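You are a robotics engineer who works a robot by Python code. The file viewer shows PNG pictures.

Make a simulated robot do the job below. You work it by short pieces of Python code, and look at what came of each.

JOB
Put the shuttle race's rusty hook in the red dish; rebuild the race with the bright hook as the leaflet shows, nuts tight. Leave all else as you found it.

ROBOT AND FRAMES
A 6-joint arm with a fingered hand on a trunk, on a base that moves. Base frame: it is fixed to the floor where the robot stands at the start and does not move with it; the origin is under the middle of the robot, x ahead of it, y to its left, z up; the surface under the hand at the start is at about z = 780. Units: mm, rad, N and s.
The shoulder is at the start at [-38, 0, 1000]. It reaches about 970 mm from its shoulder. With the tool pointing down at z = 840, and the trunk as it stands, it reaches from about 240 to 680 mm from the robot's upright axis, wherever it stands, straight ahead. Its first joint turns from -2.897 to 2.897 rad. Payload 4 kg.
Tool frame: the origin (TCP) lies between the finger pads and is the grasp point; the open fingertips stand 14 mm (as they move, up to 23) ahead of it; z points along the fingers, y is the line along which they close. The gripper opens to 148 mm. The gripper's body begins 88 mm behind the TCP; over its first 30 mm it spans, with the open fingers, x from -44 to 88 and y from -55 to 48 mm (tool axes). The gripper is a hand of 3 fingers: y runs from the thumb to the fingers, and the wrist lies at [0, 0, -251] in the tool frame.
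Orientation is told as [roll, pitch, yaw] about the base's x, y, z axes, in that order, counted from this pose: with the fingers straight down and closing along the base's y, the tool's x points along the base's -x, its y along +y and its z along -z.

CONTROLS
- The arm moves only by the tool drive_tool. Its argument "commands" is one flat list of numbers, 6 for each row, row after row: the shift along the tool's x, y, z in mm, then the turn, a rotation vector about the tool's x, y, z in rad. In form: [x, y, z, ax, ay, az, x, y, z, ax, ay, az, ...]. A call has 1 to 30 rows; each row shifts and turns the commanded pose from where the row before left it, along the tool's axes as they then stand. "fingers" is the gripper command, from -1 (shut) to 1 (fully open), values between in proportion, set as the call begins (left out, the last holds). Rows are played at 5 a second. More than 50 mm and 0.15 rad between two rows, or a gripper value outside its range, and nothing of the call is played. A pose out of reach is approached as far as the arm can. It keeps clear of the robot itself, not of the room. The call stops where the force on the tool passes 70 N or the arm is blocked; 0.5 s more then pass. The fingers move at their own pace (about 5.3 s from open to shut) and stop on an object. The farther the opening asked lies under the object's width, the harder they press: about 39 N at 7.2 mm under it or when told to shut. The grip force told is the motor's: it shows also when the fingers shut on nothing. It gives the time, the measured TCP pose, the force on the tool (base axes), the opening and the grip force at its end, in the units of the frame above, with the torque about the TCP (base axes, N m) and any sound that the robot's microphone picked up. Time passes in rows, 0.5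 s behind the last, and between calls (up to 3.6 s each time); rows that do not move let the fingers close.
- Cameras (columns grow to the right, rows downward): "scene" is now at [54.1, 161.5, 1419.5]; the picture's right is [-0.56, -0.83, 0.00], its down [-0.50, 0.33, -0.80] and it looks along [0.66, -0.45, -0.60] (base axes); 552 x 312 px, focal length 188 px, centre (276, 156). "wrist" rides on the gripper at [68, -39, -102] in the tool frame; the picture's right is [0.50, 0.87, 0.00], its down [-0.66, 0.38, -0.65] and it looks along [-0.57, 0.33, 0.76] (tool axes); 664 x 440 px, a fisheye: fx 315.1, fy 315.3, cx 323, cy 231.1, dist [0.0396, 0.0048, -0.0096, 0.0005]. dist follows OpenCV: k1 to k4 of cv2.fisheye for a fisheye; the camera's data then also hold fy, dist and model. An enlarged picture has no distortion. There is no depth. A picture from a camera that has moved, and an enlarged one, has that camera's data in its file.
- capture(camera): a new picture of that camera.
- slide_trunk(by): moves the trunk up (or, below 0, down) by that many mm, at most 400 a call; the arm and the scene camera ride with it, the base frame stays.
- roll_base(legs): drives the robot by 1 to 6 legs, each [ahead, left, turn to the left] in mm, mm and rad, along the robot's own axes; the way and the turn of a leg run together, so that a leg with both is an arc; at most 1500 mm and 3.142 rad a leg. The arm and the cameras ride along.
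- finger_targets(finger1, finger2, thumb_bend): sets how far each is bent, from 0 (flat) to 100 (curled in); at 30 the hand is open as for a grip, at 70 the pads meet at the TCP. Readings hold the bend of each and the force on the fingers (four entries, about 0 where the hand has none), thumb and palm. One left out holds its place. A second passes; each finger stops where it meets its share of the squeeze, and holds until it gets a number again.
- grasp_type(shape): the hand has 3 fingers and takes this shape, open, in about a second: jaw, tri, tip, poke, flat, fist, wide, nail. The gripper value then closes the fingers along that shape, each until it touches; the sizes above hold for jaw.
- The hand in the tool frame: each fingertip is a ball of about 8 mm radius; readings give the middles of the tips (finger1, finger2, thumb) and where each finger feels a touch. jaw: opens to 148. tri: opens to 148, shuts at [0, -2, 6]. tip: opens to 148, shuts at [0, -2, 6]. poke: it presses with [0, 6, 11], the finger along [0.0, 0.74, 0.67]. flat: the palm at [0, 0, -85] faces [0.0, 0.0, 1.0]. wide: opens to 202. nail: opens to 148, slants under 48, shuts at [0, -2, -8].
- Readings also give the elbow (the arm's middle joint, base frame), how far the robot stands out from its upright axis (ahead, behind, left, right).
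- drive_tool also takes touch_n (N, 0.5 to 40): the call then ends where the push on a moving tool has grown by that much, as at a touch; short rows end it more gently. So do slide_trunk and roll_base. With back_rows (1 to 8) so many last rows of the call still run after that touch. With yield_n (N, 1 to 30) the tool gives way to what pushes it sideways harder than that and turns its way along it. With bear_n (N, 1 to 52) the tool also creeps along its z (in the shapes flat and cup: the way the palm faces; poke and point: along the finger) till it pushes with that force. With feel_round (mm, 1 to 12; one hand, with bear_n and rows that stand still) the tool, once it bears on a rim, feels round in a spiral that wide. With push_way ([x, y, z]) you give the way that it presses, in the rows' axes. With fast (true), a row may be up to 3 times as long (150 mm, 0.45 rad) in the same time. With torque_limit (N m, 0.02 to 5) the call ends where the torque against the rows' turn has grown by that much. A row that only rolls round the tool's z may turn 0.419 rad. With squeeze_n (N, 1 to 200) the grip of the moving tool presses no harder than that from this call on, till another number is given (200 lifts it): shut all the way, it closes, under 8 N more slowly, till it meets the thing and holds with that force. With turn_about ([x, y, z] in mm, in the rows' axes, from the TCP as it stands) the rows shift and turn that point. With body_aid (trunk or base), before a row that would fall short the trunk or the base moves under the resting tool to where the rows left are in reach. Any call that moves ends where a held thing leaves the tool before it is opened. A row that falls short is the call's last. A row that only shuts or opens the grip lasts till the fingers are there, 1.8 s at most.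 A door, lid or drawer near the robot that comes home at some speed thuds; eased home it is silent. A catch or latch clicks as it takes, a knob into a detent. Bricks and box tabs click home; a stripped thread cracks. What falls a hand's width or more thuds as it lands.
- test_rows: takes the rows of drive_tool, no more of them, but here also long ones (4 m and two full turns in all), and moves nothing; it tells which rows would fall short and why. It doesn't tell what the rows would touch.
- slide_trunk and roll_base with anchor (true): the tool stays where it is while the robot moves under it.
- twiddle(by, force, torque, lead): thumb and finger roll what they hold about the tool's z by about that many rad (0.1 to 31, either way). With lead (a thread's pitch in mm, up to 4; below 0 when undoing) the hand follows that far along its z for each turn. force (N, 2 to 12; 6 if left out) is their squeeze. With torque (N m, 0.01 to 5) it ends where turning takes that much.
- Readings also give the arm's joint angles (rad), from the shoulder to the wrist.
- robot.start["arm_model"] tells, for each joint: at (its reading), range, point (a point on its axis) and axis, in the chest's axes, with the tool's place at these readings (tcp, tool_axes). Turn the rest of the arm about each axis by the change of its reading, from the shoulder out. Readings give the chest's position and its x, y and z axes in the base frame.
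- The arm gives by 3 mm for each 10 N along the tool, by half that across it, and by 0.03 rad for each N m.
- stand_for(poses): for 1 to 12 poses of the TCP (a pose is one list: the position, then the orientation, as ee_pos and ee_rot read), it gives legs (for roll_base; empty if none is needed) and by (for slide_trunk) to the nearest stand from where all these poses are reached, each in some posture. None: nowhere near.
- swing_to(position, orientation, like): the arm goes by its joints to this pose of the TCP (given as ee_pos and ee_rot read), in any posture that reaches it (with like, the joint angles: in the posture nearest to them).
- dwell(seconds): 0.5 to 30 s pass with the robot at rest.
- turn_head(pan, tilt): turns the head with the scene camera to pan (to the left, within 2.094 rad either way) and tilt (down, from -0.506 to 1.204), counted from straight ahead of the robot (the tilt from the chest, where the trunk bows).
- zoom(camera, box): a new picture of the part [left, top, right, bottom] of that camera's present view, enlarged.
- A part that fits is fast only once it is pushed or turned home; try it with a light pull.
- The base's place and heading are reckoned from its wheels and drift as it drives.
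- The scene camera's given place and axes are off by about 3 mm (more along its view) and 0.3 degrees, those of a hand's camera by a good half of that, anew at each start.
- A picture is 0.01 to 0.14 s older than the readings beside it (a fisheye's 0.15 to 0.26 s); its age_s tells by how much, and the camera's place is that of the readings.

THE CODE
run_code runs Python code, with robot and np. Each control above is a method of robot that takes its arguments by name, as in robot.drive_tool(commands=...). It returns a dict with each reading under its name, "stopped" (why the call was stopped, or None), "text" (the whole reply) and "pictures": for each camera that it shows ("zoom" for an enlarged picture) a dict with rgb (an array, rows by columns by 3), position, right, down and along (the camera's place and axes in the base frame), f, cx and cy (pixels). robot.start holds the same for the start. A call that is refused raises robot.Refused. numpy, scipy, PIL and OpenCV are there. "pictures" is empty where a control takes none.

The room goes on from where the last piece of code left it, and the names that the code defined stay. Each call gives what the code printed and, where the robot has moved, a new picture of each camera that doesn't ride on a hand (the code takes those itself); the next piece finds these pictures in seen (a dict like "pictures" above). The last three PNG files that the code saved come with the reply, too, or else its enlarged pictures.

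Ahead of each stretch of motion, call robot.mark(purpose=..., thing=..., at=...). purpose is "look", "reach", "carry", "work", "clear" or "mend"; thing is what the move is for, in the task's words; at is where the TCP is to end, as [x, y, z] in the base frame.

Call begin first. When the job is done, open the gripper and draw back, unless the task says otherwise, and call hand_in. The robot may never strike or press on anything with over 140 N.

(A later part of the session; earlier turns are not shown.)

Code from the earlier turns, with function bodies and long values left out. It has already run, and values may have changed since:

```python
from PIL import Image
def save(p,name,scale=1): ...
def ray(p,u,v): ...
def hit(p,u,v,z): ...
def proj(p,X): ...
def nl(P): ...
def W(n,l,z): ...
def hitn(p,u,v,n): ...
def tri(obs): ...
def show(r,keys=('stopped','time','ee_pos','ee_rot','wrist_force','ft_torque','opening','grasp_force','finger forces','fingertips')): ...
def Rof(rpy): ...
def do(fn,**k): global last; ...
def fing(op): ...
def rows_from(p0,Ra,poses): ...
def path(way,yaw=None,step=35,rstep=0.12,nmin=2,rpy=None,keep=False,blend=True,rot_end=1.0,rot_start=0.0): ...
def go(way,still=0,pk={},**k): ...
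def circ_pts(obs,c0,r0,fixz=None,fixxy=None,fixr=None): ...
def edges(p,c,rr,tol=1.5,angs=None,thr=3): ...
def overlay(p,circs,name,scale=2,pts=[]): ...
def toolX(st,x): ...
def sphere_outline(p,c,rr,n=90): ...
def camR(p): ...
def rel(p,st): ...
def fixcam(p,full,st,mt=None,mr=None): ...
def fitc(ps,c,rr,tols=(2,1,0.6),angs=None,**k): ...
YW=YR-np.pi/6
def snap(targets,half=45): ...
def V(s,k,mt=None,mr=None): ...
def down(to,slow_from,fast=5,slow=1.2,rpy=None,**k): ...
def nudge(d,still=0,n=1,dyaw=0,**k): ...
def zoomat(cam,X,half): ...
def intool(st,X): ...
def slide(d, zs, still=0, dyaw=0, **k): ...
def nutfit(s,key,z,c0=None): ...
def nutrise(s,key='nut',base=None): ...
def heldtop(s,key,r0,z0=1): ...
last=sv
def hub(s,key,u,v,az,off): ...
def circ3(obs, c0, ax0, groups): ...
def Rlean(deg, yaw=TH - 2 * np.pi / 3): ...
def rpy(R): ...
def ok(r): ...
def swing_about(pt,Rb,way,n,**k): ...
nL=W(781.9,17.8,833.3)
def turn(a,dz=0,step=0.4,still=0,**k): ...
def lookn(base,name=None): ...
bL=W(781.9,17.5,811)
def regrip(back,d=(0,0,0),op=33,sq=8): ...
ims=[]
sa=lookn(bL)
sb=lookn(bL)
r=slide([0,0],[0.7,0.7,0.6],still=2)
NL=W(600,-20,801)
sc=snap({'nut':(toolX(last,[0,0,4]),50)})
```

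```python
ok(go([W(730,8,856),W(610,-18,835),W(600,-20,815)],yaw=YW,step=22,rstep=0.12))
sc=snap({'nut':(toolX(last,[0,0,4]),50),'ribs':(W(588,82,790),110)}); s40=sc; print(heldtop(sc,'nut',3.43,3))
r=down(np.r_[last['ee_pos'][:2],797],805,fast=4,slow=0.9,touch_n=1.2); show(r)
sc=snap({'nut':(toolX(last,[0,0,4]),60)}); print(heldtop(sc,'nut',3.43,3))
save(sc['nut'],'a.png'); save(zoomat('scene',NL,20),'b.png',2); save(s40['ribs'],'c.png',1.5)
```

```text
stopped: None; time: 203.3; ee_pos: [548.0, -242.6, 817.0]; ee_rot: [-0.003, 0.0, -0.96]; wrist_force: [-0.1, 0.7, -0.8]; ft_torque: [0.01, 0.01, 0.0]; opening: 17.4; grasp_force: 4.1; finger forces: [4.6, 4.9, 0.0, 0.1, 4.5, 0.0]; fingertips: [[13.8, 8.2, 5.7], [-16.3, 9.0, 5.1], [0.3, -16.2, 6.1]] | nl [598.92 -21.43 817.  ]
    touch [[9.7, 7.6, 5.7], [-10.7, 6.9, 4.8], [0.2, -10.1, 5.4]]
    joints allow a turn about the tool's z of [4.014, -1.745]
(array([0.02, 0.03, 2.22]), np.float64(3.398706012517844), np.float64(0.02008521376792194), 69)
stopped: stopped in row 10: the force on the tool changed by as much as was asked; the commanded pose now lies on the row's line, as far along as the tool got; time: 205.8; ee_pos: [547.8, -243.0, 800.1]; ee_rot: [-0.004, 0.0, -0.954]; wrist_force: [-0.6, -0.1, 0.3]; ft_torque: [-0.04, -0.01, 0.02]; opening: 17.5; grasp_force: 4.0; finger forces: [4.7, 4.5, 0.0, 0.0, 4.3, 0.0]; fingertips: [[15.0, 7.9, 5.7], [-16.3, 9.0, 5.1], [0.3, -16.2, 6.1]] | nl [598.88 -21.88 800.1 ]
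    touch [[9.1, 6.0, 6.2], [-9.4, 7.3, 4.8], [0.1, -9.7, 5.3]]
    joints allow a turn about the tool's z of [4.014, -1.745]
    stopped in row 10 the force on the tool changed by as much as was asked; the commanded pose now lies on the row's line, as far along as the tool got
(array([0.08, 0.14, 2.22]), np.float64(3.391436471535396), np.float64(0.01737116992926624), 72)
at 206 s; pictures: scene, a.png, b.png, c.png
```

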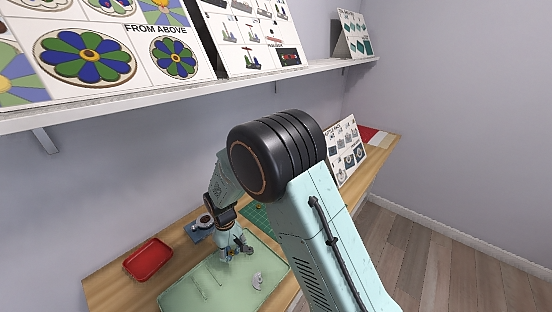

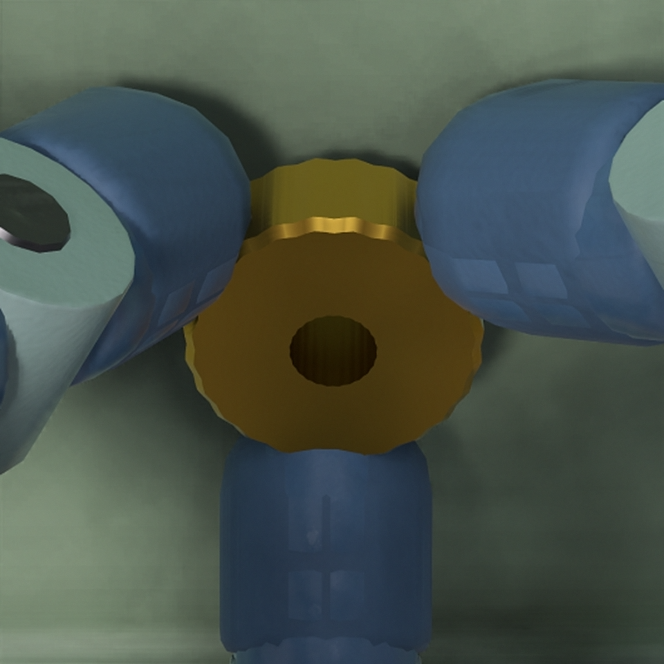

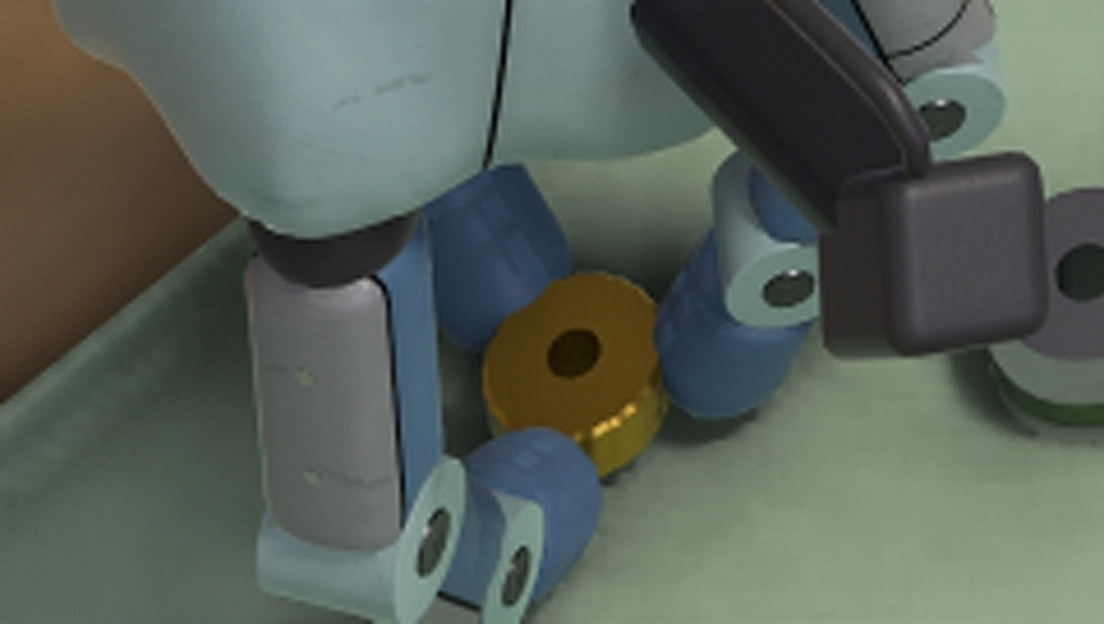

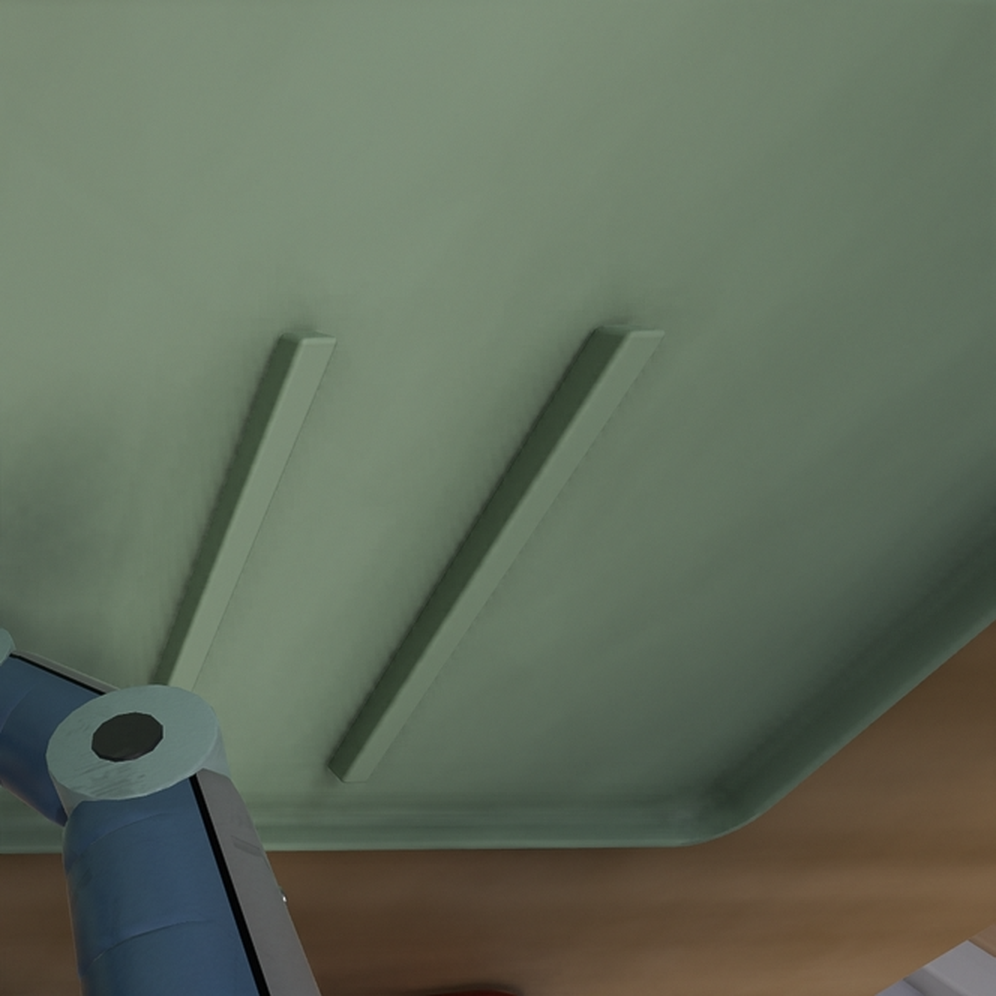

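```python
p=V(s40,'ribs')
for z in (789,790): print([nl(hit(p,u/1.5,v/1.5,z)) for u,v in ((302,336),(336,338),(629,332),(664,331),(343,783),(364,781))])
print([nl(hit(p,u/1.5,v/1.5,784)) for u,v in ((283,333),(599,325),(329,768))])
NL=np.array(last['ee_pos'])
robot.mark(purpose='clear',thing='left nut',at=(NL+[0,0,25]).tolist())
ok(do('drive_tool',commands=[0.]*6,fingers=fing(34)))
s41=snap({'nut':(toolX(last,[0,0,4]),60)}); save(s41['nut'],'b.png')
RC=W(778.5,-34.3,819)
robot.mark(purpose='reach',thing='ring',at=(RC+[0,0,3.5]).tolist())
c=path([NL+[0,0,55],W(720,-30,872),RC+[0,0,41]],yaw=YW,step=40)
ok(do('drive_tool',commands=c[:12])); ok(do('drive_tool',commands=c[12:]+[0.]*12,fingers=fing(88)))
s42=snap({'all':(RC,130),'sR':(W(775.3,-86.2,822),30),'sL':(W(781.9,17.5,822),30)})
overlay(V(s42,'all'),[(RC,21.5),(RC-[0,0,1],37)],'a.png',1.5)
c,rr,e,n=fitc([V(s42,'all')],RC,21.5,fixz=819); print(nl(c),rr,e,n,nl(c-last['ee_pos']))
```

```text
[array([542.  ,  61.83, 789.  ]), array([542.56,  67.29, 789.  ]), array([544.25, 112.74, 789.  ]), array([544.41, 118.11, 789.  ]), array([635.59, 109.9 , 789.  ]), array([635.22, 114.66, 789.  ])]
[array([541.84,  61.23, 790.  ]), array([542.4 ,  66.64, 790.  ]), array([544.07, 111.75, 790.  ]), array([544.23, 117.08, 790.  ]), array([634.72, 108.94, 790.  ]), array([634.35, 113.66, 790.  ])]
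[array([542.21,  61.57, 784.  ]), array([543.88, 112.15, 784.  ]), array([634.86, 109.11, 784.  ])]
stopped: None; time: 206.8; ee_pos: [547.7, -243.0, 799.9]; ee_rot: [-0.004, 0.0, -0.954]; wrist_force: [-0.5, -0.2, 0.0]; ft_torque: [0.02, -0.01, 0.01]; opening: 35.2; grasp_force: 0.1; finger forces: [0.0, 0.1, 0.0, 0.1, 0.0, 0.0]; fingertips: [[21.4, 13.3, 6.1], [-22.7, 13.5, 5.9], [-0.3, -24.4, 5.5]] | nl [598.79 -21.91 799.9 ]
    mean force [0.04, 0.16, 0.54]
    joints allow a turn about the tool's z of [4.014, -1.745]
stopped: None; time: 207.7; ee_pos: [548.6, -242.2, 836.7]; ee_rot: [-0.004, 0.0, -0.954]; wrist_force: [-0.4, -0.8, -0.8]; ft_torque: [0.06, -0.01, 0.03]; opening: 35.2; grasp_force: 0.1; finger forces: [0.0, 0.0, 0.0, 0.0, 0.1, 0.0]; fingertips: [[21.4, 13.3, 6.1], [-22.7, 13.5, 5.9], [-0.3, -24.4, 5.5]] | nl [599.32 -20.84 836.7 ]
    joints allow a turn about the tool's z of [4.014, -1.745]
stopped: None; time: 209.5; ee_pos: [710.2, -320.7, 861.1]; ee_rot: [-0.003, 0.002, -0.965]; wrist_force: [0.4, -0.3, -0.6]; ft_torque: [-0.03, 0.0, 0.02]; opening: 87.6; grasp_force: 0.1; finger forces: [0.0, 0.0, 0.0, 0.0, 0.1, 0.0]; fingertips: [[44.8, 27.4, 6.6], [-43.9, 26.3, 5.2], [0.5, -52.0, 6.1]] | nl [778.53 -33.62 861.1 ]
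    mean force [0.15, 0.05, 0.57]
    joints allow a turn about the tool's z of [4.014, -1.92]
[778.49 -33.49 819.  ] 21.632747174334504 0.031831005028641 72 [ -0.04   0.13 -42.1 ]
at 209 s; pictures: scene, b.png, a.png
```

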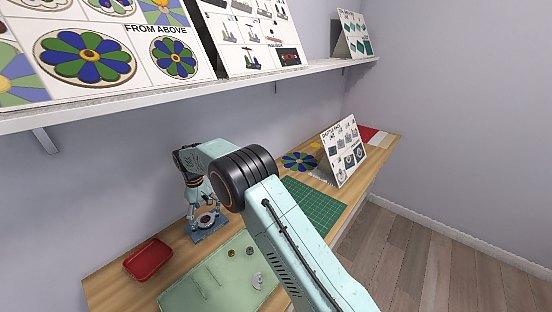

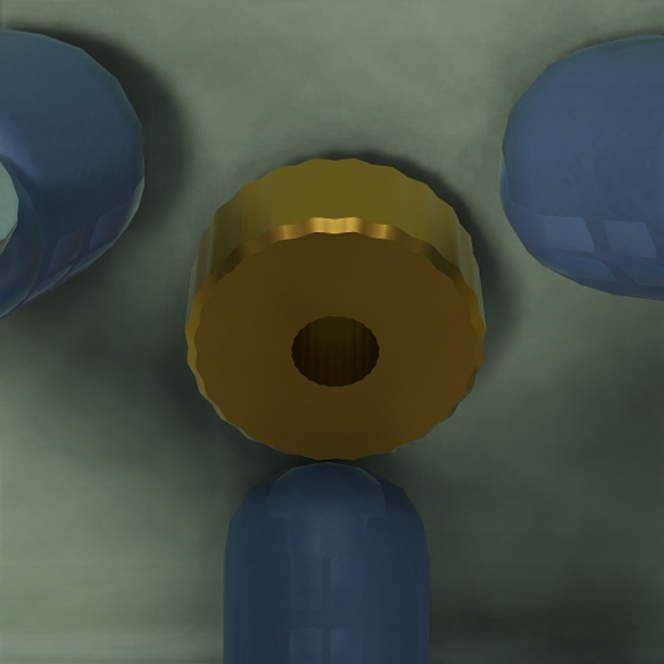

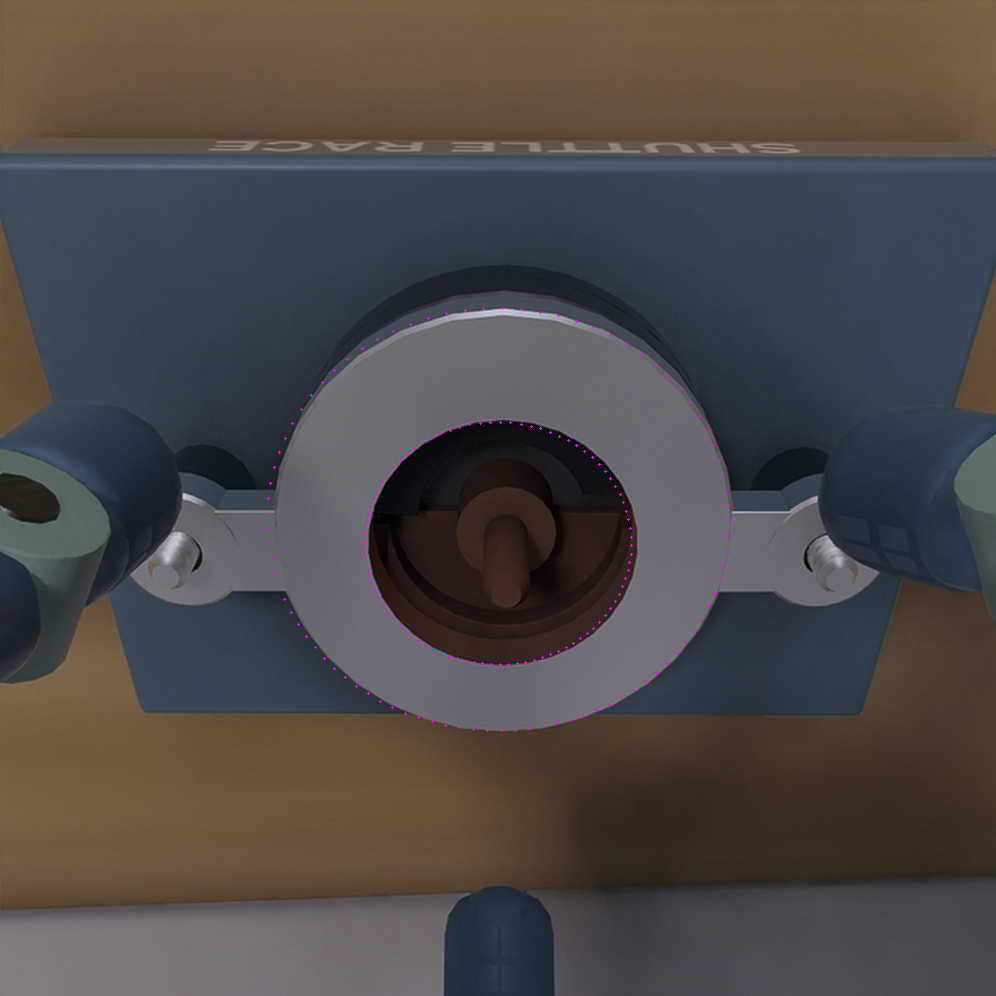

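```python
ok(slide([0,0.1],[-5,-9,-10,-8,-4,-2.3],fingers=fing(84)))
s43=snap({'all':(RC,150)})
c,rr,e,n=fitc([V(s43,'all')],RC,21.5,fixz=819); print(nl(c),rr,e,n,nl(c-last['ee_pos']))
d=nl(c-last['ee_pos'])
r=nudge([d[0]*.7,d[1]*.7,0],still=3,fingers=-1,squeeze_n=7); show(r)
s44=snap({'all':(RC,150)}); save(s44['all'],'a.png',1.5); save(zoomat('scene',RC,28),'b.png',2)
c,rr,e,n=fitc([V(s44,'all')],RC,21.5,fixz=819); print(nl(c),rr,e,n,nl(c-last['ee_pos']))
```

```text
stopped: None; time: 211.0; ee_pos: [710.6, -320.1, 821.9]; ee_rot: [-0.003, 0.0, -0.965]; wrist_force: [-0.4, 0.6, -0.3]; ft_torque: [-0.03, -0.02, 0.01]; opening: 84.0; grasp_force: 0.1; finger forces: [0.0, 0.0, 0.0, 0.1, 0.0, 0.0]; fingertips: [[43.2, 25.1, 6.5], [-43.2, 25.6, 6.2], [0.4, -50.0, 5.9]] | nl [778.67 -32.91 821.9 ]
    joints allow a turn about the tool's z of [4.014, -1.92]
[778.71 -32.64 819.  ] 21.52029318052109 0.03962994964825661 72 [ 0.04  0.27 -2.9 ]
stopped: None; time: 212.8; ee_pos: [710.6, -320.1, 821.9]; ee_rot: [-0.003, 0.0, -0.965]; wrist_force: [0.6, -1.1, -0.3]; ft_torque: [0.01, -0.01, 0.01]; opening: 66.3; grasp_force: 7.3; finger forces: [5.7, 5.9, 0.1, 0.0, 6.0, 0.0]; fingertips: [[35.5, 20.5, 5.9], [-36.4, 20.8, 5.7], [0.4, -41.6, 6.5]] | nl [778.67 -32.91 821.9 ]
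    mean force [-0.28, -0.32, 0.25]
    touch [[29.3, 17.6, 6.0], [-31.1, 18.3, 6.1], [-1.8, -34.6, 6.0]]
    joints allow a turn about the tool's z of [4.014, -1.92]
[779.74 -32.97 819.  ] 21.62339672096603 0.05340817233807016 72 [ 1.07 -0.06 -2.9 ]
at 213 s; pictures: scene, a.png, b.png
```

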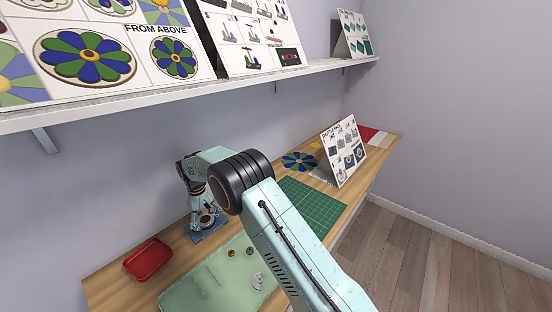

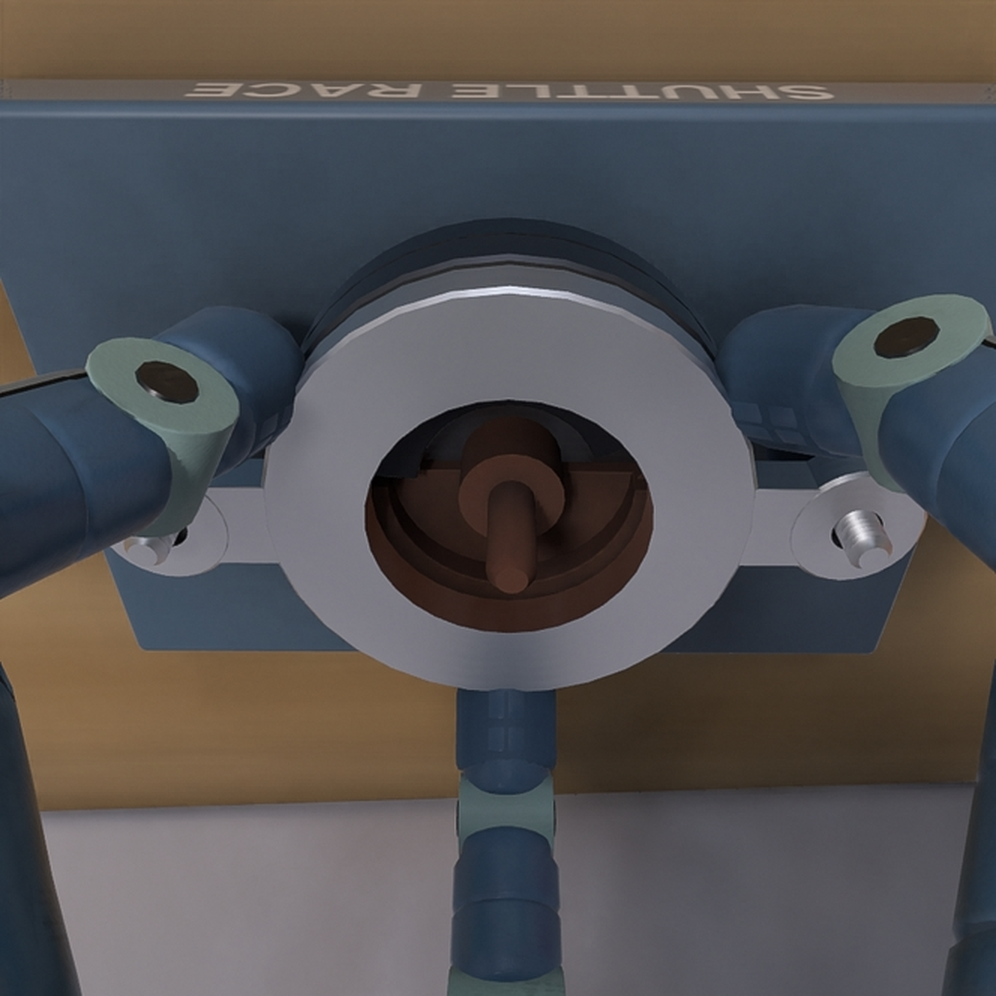

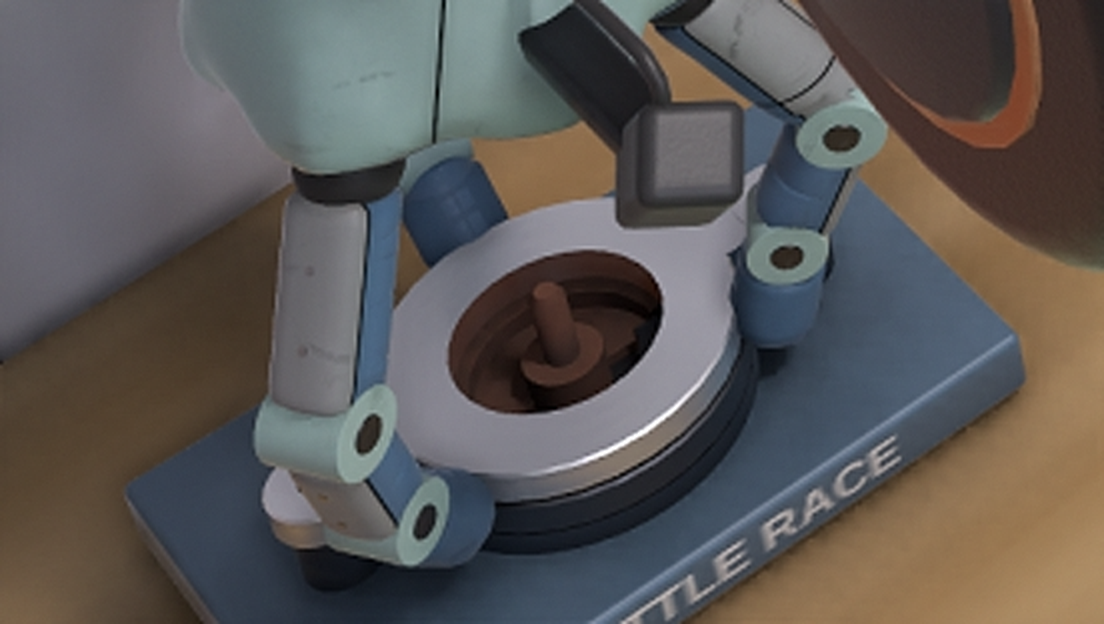

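```python
RIB=W(584,88,801)
robot.mark(purpose='carry',thing='ring',at=RIB.tolist())
ok(slide([0,0],[1.5,2,2.5,3,3,3,4,4,4,3],touch_n=6))
s45=snap({'all':(RC+[0,0,20],150)}); save(s45['all'],'a.png',1.5); save(zoomat('scene',RC+[0,0,15],28),'b.png',2)
```

```text
stopped: None; time: 215.2; ee_pos: [709.9, -320.8, 851.5]; ee_rot: [-0.003, 0.0, -0.965]; wrist_force: [0.2, 0.2, -1.1]; ft_torque: [0.0, 0.01, -0.01]; opening: 66.3; grasp_force: 6.6; finger forces: [5.7, 5.9, 0.0, 0.1, 5.9, 0.0]; fingertips: [[35.5, 20.5, 5.9], [-36.4, 20.8, 5.7], [0.4, -41.6, 6.5]] | nl [778.28 -33.82 851.5 ]
    touch [[30.1, 18.3, 6.5], [-31.2, 18.8, 6.6], [-0.2, -34.8, 5.9]]
    joints allow a turn about the tool's z of [4.014, -1.92]
at 215 s; pictures: scene, a.png, b.png
```

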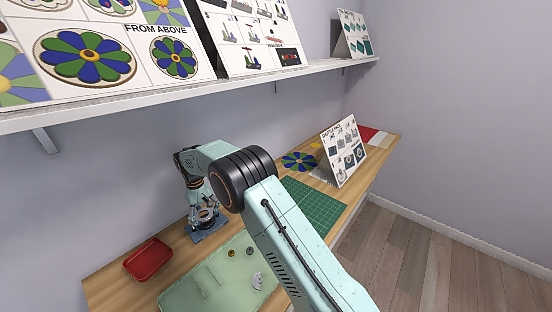

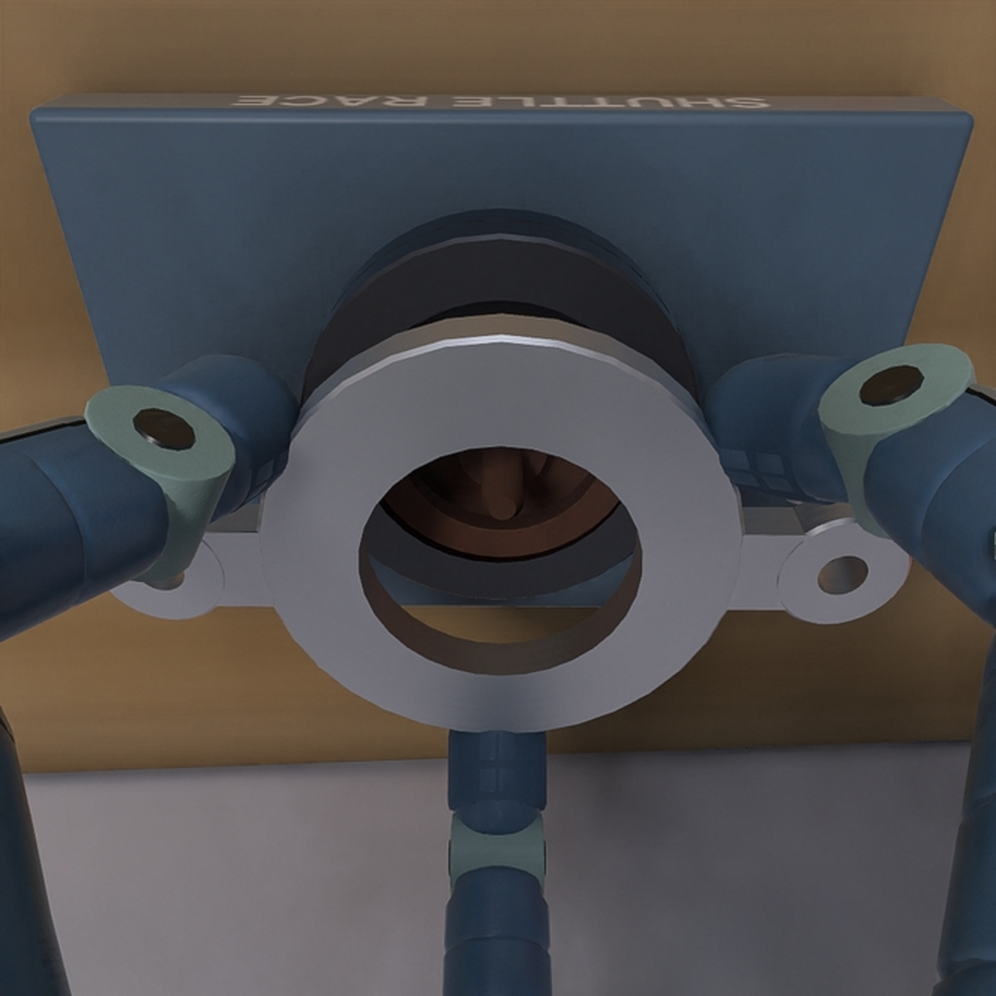

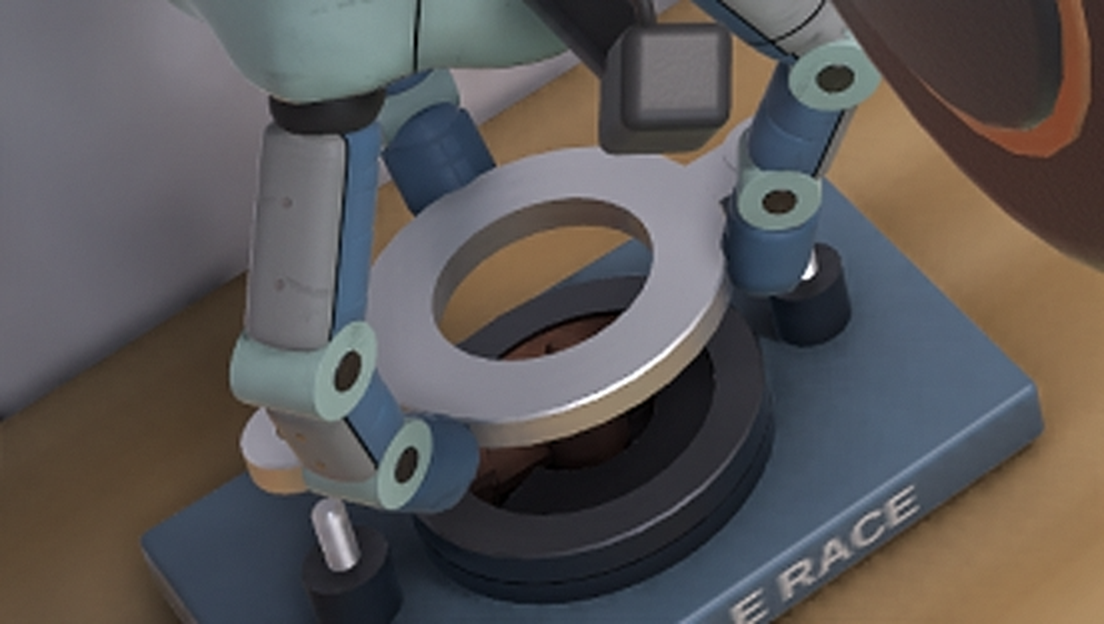

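```python
RIB=W(557,89.5,800)
robot.mark(purpose='carry',thing='ring',at=RIB.tolist())
ok(go([W(730,-8,860),W(570,82,840),W(557,89.5,816)],yaw=YW,step=28,still=1))
s46=snap({'all':(toolX(last,[0,0,10]),150)}); save(s46['all'],'a.png',1.5)
```

```text
stopped: None; time: 218.0; ee_pos: [551.4, -123.0, 815.2]; ee_rot: [0.008, 0.0, -0.966]; wrist_force: [-0.6, -0.3, -0.2]; ft_torque: [0.01, 0.01, 0.01]; opening: 66.3; grasp_force: 7.1; finger forces: [5.0, 6.2, 0.1, 0.0, 5.6, 0.0]; fingertips: [[35.1, 21.1, 5.9], [-36.4, 20.8, 5.7], [0.5, -39.8, 6.1]] | nl [557.6   90.86 815.2 ]
    touch [[30.5, 19.4, 6.9], [-30.4, 18.8, 5.8], [-0.6, -35.2, 6.1]]
    joints allow a turn about the tool's z of [3.84, -2.094]
at 218 s; pictures: scene, a.png
```

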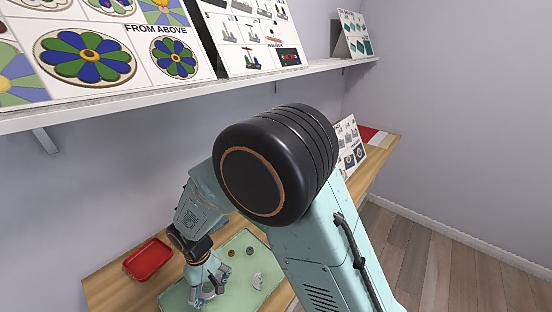

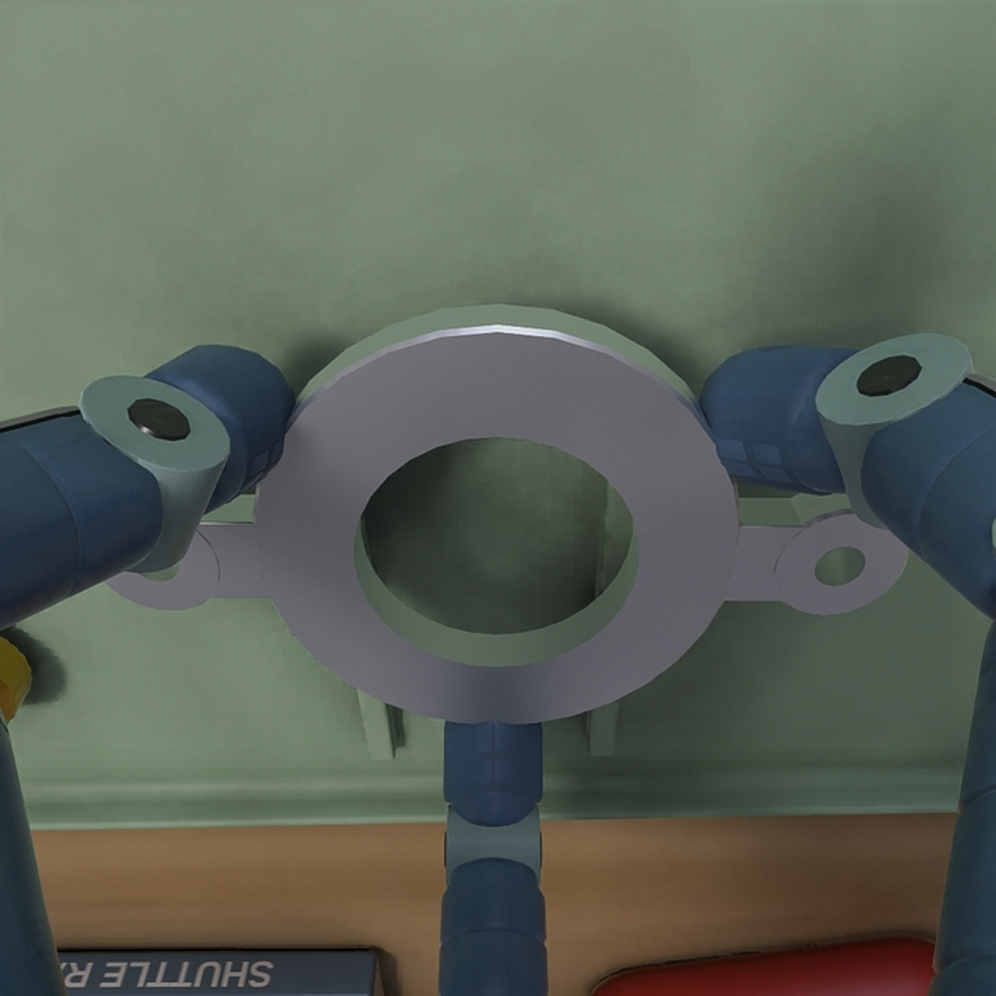

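```python
p=V(s46,'all'); print([nl(hit(p,u/1.5,v/1.5,789)) for u,v in ((382,758),(601,755))])
r=down(np.r_[(np.array(last['ee_pos'])+W(0.5,-0.8,0))[:2],796],805,fast=4,slow=0.9,touch_n=2); show(r)
s47=snap({'all':(toolX(last,[0,0,10]),150)})
if r['stopped'] and r['ee_pos'][2]<802.5:
    RIB=np.array(last['ee_pos'])
    robot.mark(purpose='clear',thing='ring',at=(RIB+[0,0,35]).tolist())
    ok(nudge([0,0,0.5],fingers=fing(84)))
s48=snap({'all':(toolX(last,[0,0,10]),150)})
Image.fromarray(np.hstack([s47['all']['rgb'],s48['all']['rgb']])).save('a.png'); SR=zoomat('scene',RC-[0,0,8],22); save(SR,'b.png',2.5)
```

```text
[array([629.58,  60.81, 789.  ]), array([631.98, 110.7 , 789.  ])]
stopped: stopped in row 12: the force on the tool changed by as much as was asked; the commanded pose now lies on the row's line, as far along as the tool got; time: 221.0; ee_pos: [551.8, -124.8, 800.2]; ee_rot: [0.008, 0.0, -0.966]; wrist_force: [0.5, 0.3, 1.1]; ft_torque: [-0.04, 0.04, 0.0]; opening: 66.8; grasp_force: 6.8; finger forces: [6.2, 6.8, 0.1, 0.0, 6.1, 0.1]; fingertips: [[35.5, 20.5, 5.8], [-34.2, 20.5, 4.8], [-0.3, -40.8, 6.6]] | nl [558.64  89.34 800.2 ]
    touch [[30.5, 18.6, 5.4], [-31.3, 18.6, 4.5], [-0.5, -34.5, 6.4]]
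    joints allow a turn about the tool's z of [3.84, -2.094]
    stopped in row 12 the force on the tool changed by as much as was asked; the commanded pose now lies on the row's line, as far along as the tool got
stopped: None; time: 222.0; ee_pos: [551.7, -124.8, 800.3]; ee_rot: [0.01, 0.0, -0.966]; wrist_force: [-0.2, 0.2, -0.3]; ft_torque: [0.01, 0.0, 0.0]; opening: 83.6; grasp_force: 0.1; finger forces: [0.0, 0.0, 0.0, 0.0, 0.0, 0.0]; fingertips: [[44.2, 24.5, 6.2], [-42.5, 25.5, 6.4], [-0.5, -50.2, 6.4]] | nl [558.55  89.3  800.3 ]
    joints allow a turn about the tool's z of [3.84, -2.094]
at 222 s; pictures: scene, a.png, b.png
```

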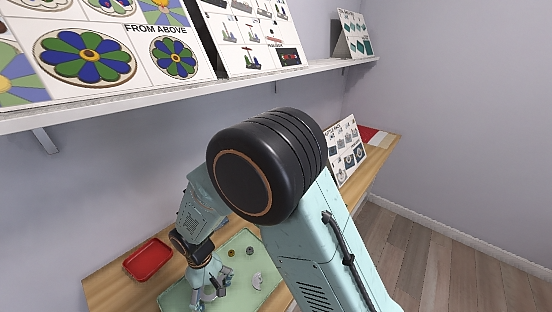

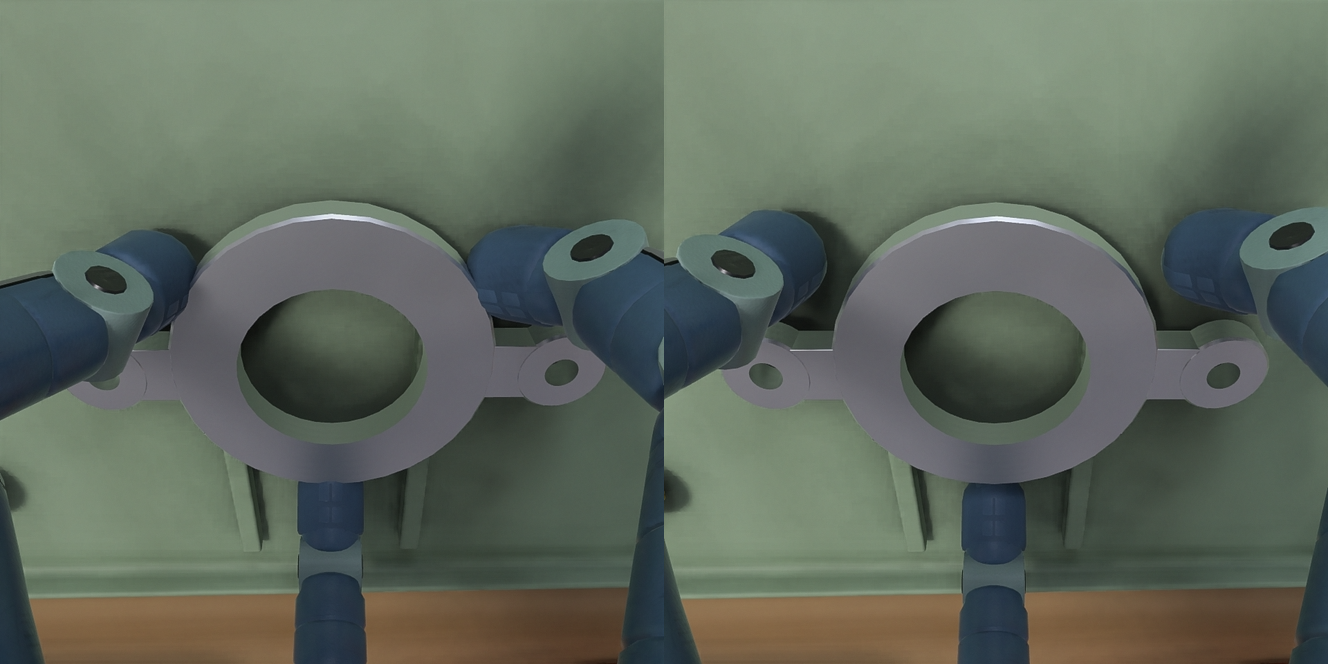

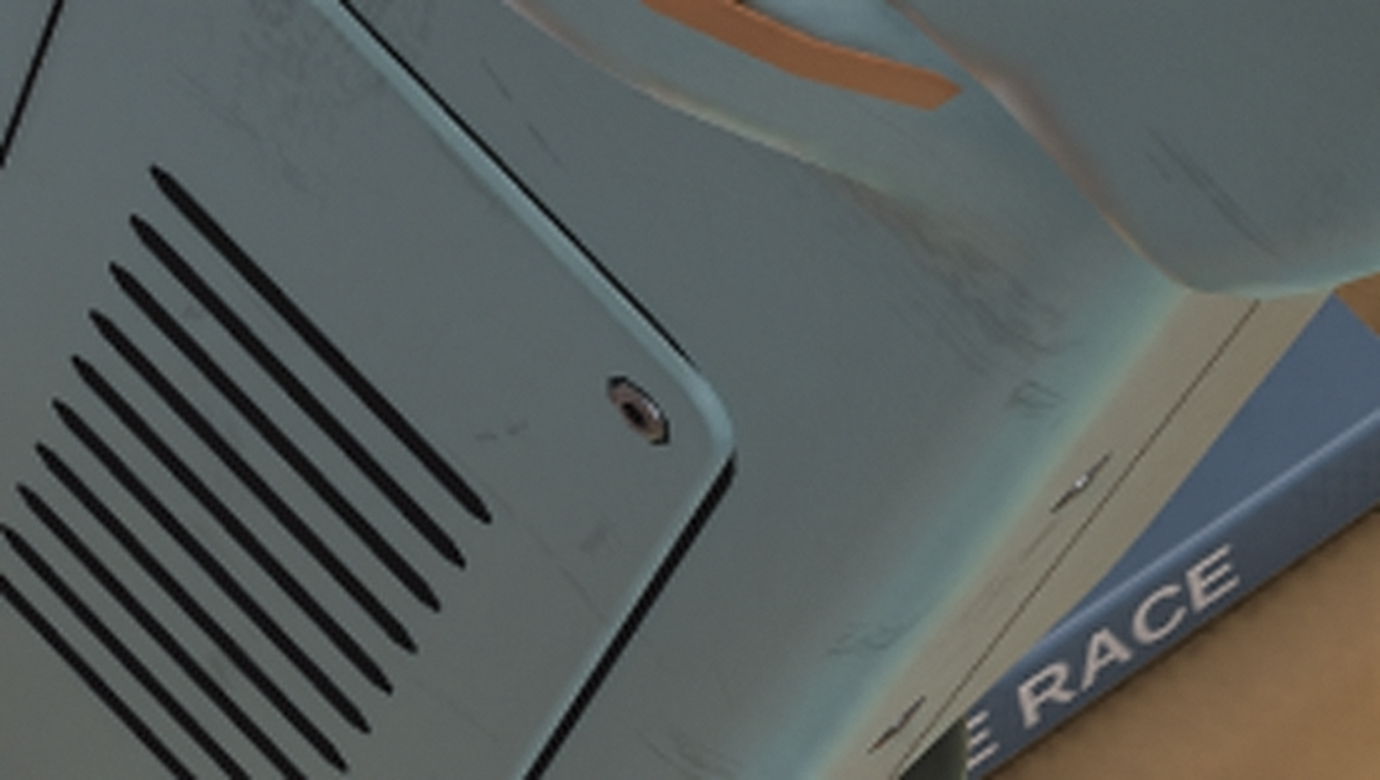

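```python
robot.mark(purpose='reach',thing='rusty hook',at=(RC+[0,0,12]).tolist())
c=path([RIB+[0,0,60],W(720,-2,875),RC+[0,0,46]],yaw=YW,step=40)
ok(do('drive_tool',commands=c[:12])); ok(do('drive_tool',commands=c[12:]+[0.]*6,fingers=fing(56)))
s50=snap({'all':(RC-[0,0,6],110),'pin':(RC+[0,0,5],45)})
overlay(V(s50,'all'),[(RC-[0,0,8],29),(RC-[0,0,8],36.5),(RC-[0,0,4],8.5),(RC+[0,0,12],2.3)],'a.png',2)
SR=zoomat('scene',RC-[0,0,8],22); save(SR,'b.png',2); SH=zoomat('scene',W(466,-20,795),22); save(SH,'c.png',2)
```

```text
stopped: None; time: 222.8; ee_pos: [552.7, -127.5, 838.3]; ee_rot: [0.01, 0.0, -0.966]; wrist_force: [-0.4, -0.4, -0.1]; ft_torque: [-0.03, 0.03, 0.0]; opening: 83.5; grasp_force: 0.1; finger forces: [0.0, 0.0, 0.0, 0.0, 0.1, 0.0]; fingertips: [[44.2, 24.5, 6.2], [-42.5, 25.5, 6.4], [-0.5, -50.2, 6.4]] | nl [560.48  87.16 838.3 ]
    joints allow a turn about the tool's z of [3.84, -2.094]
stopped: None; time: 224.8; ee_pos: [709.2, -321.5, 864.8]; ee_rot: [-0.003, 0.002, -0.965]; wrist_force: [0.5, -0.9, 0.1]; ft_torque: [0.0, 0.01, -0.01]; opening: 54.5; grasp_force: 0.1; finger forces: [0.0, 0.0, 0.0, 0.0, 0.1, 0.0]; fingertips: [[30.8, 18.2, 5.8], [-30.9, 18.0, 5.6], [0.4, -36.2, 6.5]] | nl [777.9  -34.73 864.8 ]
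    joints allow a turn about the tool's z of [4.014, -1.92]
at 225 s; pictures: scene, a.png, b.png, c.png
```

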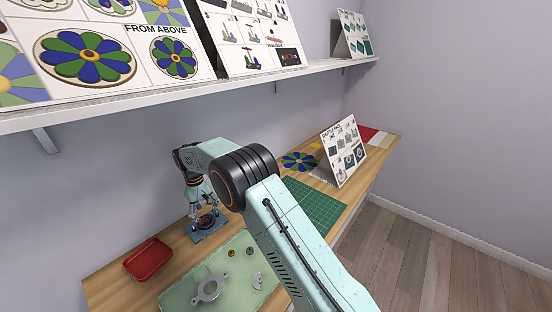

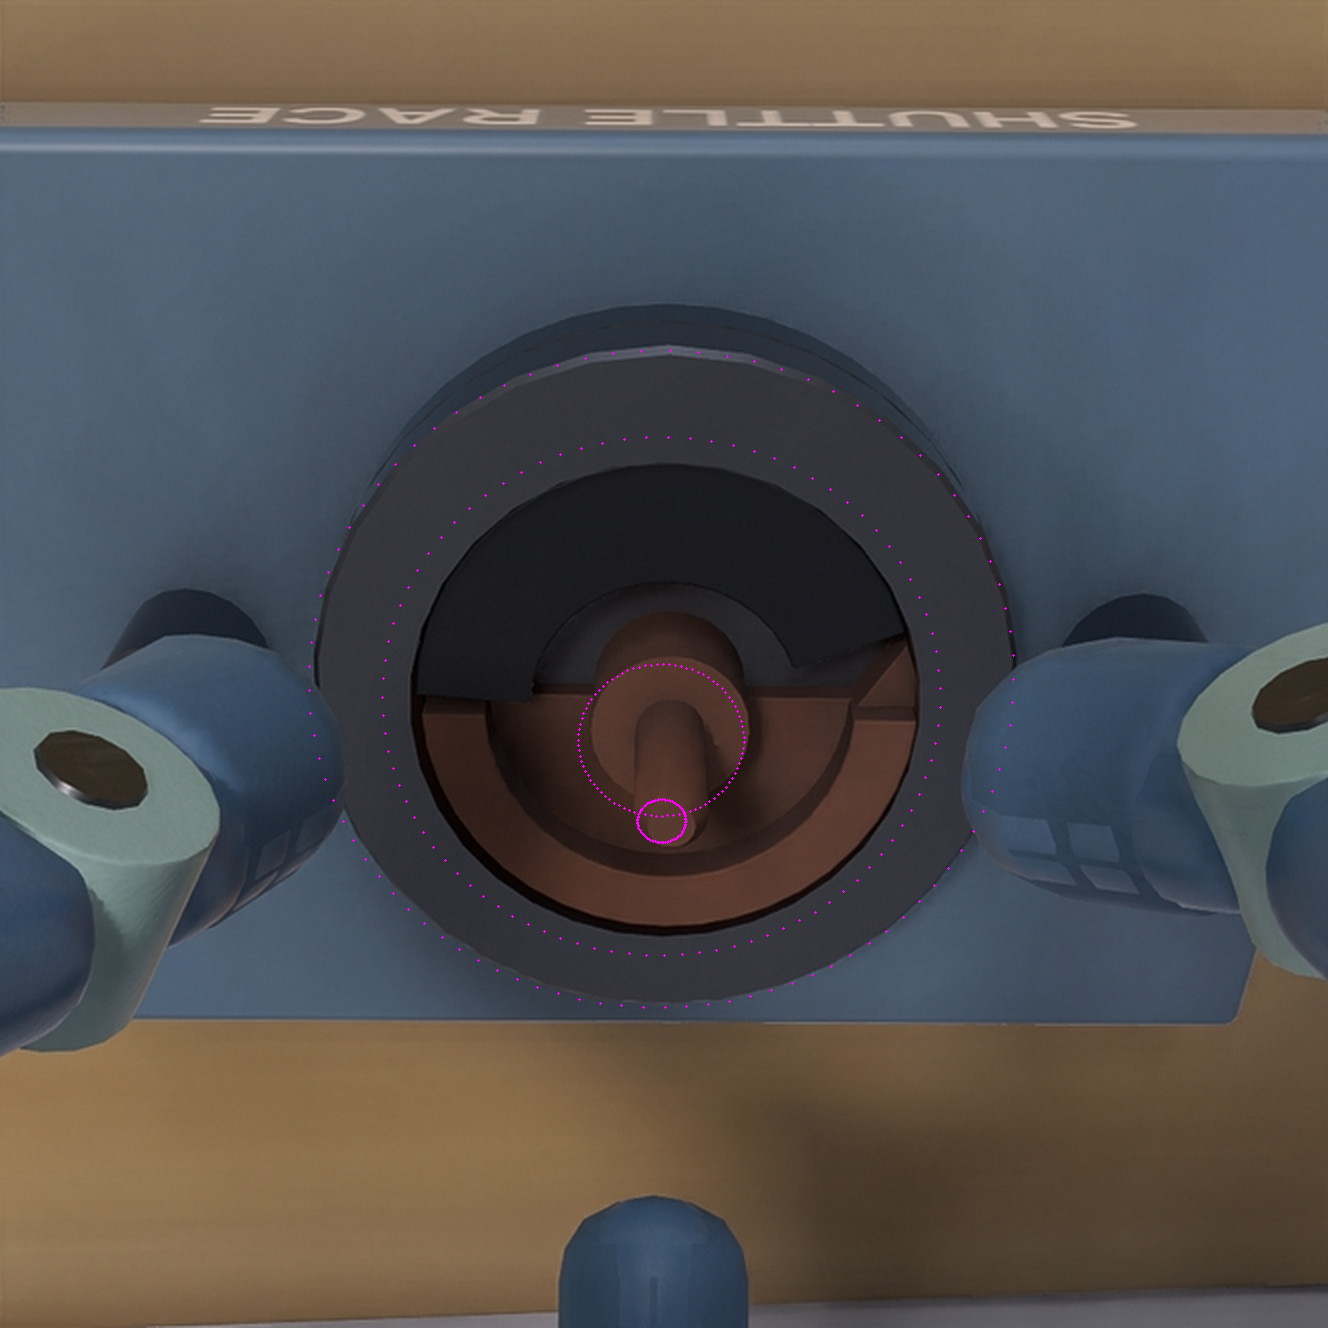

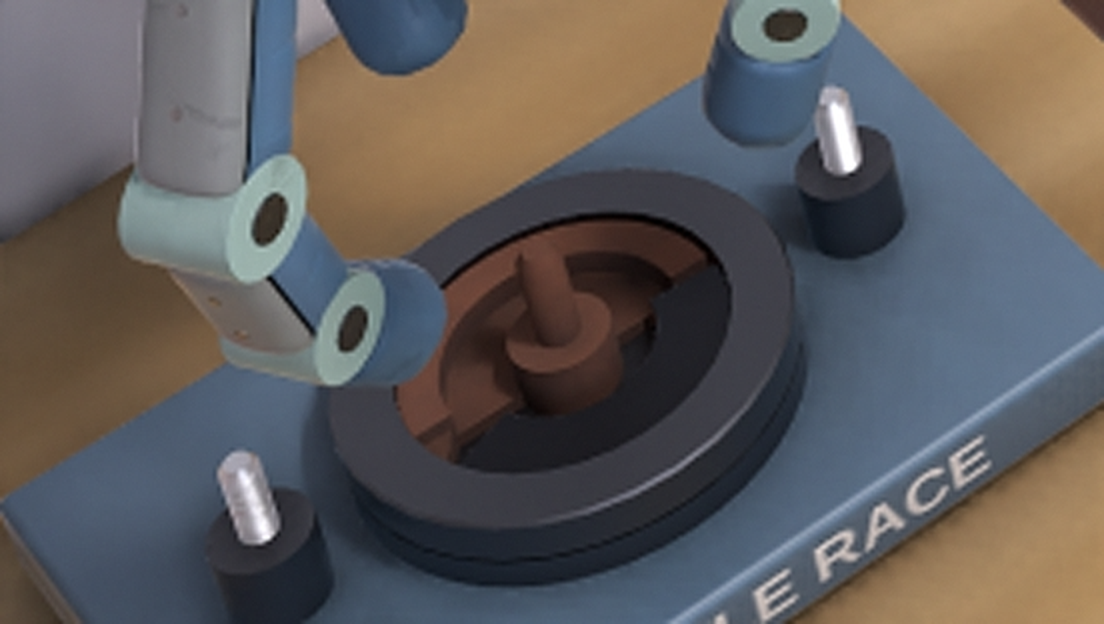

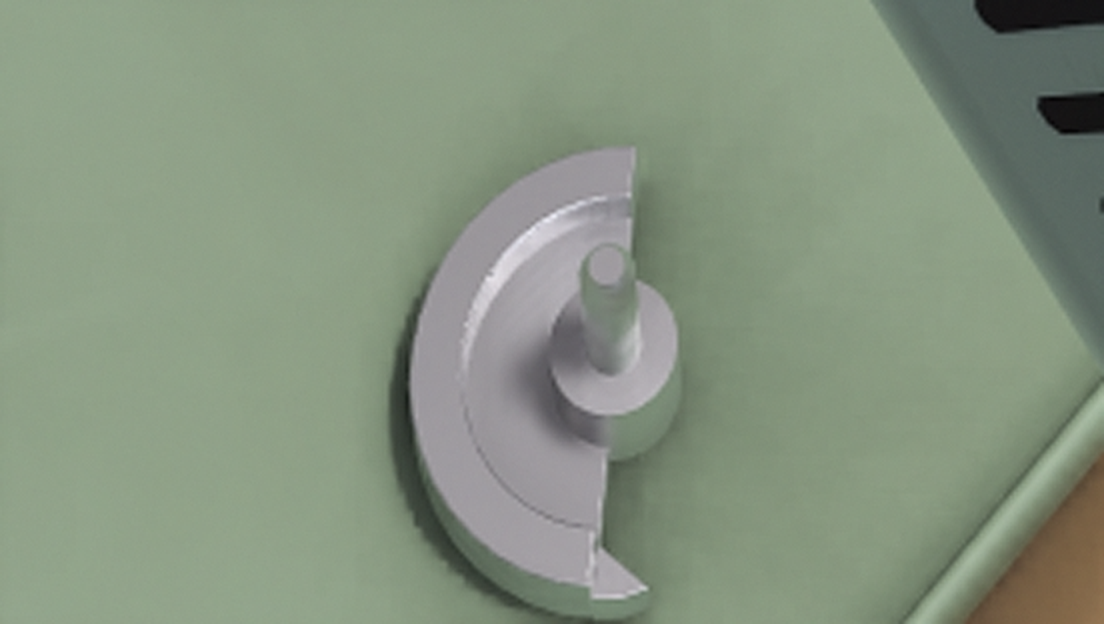

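```python
p=V(s50,'all'); pp=V(s50,'pin')
pc,pr,e,n=fitc([p],RC-[0,0,8],26.3,tols=(1,.5,.3),fixz=811); print('pocket',nl(pc),pr,e,n)
hc,hr,e=circ_pts([(p,u/2,v/2) for u,v in [(423,713),(432,772),(470,842),(540,898),(620,922),(668,926),(740,917),(820,881),(880,823),(908,765),(916,722)]],pc,25.7,fixz=810.7); print('hook',nl(hc),hr,e)
def onaxis(p,u,v,c):
    o,d=ray(p,u,v); t=((c-o)[:2]@d[:2])/(d[:2]@d[:2]); return o+t*d
print('hub top',nl(onaxis(p,670/2,727/2,hc)),'pin top',nl(onaxis(p,671/2,826/2,hc)))
a,b=hit(p,423/2,713/2,810.7),hit(p,916/2,721/2,810.7); print('ends',nl(a),nl(b),'angle',np.arctan2(nl(b-a)[0],nl(b-a)[1]),'mid',nl((a+b)/2))
for z in (810,811): print('driver',[nl(hit(p,u/2,v/2,z)-pc) for u,v in ((416,694),(531,702),(794,668),(906,632))])
tip=onaxis(p,671/2,826/2,hc)
overlay(pp,[(tip,2.2),(tip-[0,0,3],3.5),(np.r_[hc[:2],814],8),(np.r_[hc[:2],803],8)],'a.png',1.5)
print(nl(tip-last['ee_pos']))
```

```text
pocket [778.31 -33.87 811.  ] 26.49102007325185 0.05103810729443836 71
hook [777.89 -33.41 810.7 ] 26.01966846213804 0.22223832255411935
hub top [777.89 -33.33 812.73] pin top [777.89 -33.39 832.97]
ends [775.8 -59.  810.7] [779.74  -7.64 810.7 ] angle 0.07652348752254287 mid [777.77 -33.32 810.7 ]
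driver [array([ -4.33, -25.66,  -1.  ]), array([ -2.73, -13.83,  -1.  ]), array([-4.86, 13.55, -1.  ]), array([-8.05, 24.87, -1.  ])]
driver [array([ -4.79, -25.48,   0.  ]), array([ -3.21, -13.72,   0.  ]), array([-5.33, 13.49,  0.  ]), array([-8.49, 24.74,  0.  ])]
[ -0.01   1.35 -31.83]
at 225 s; pictures: a.png
```

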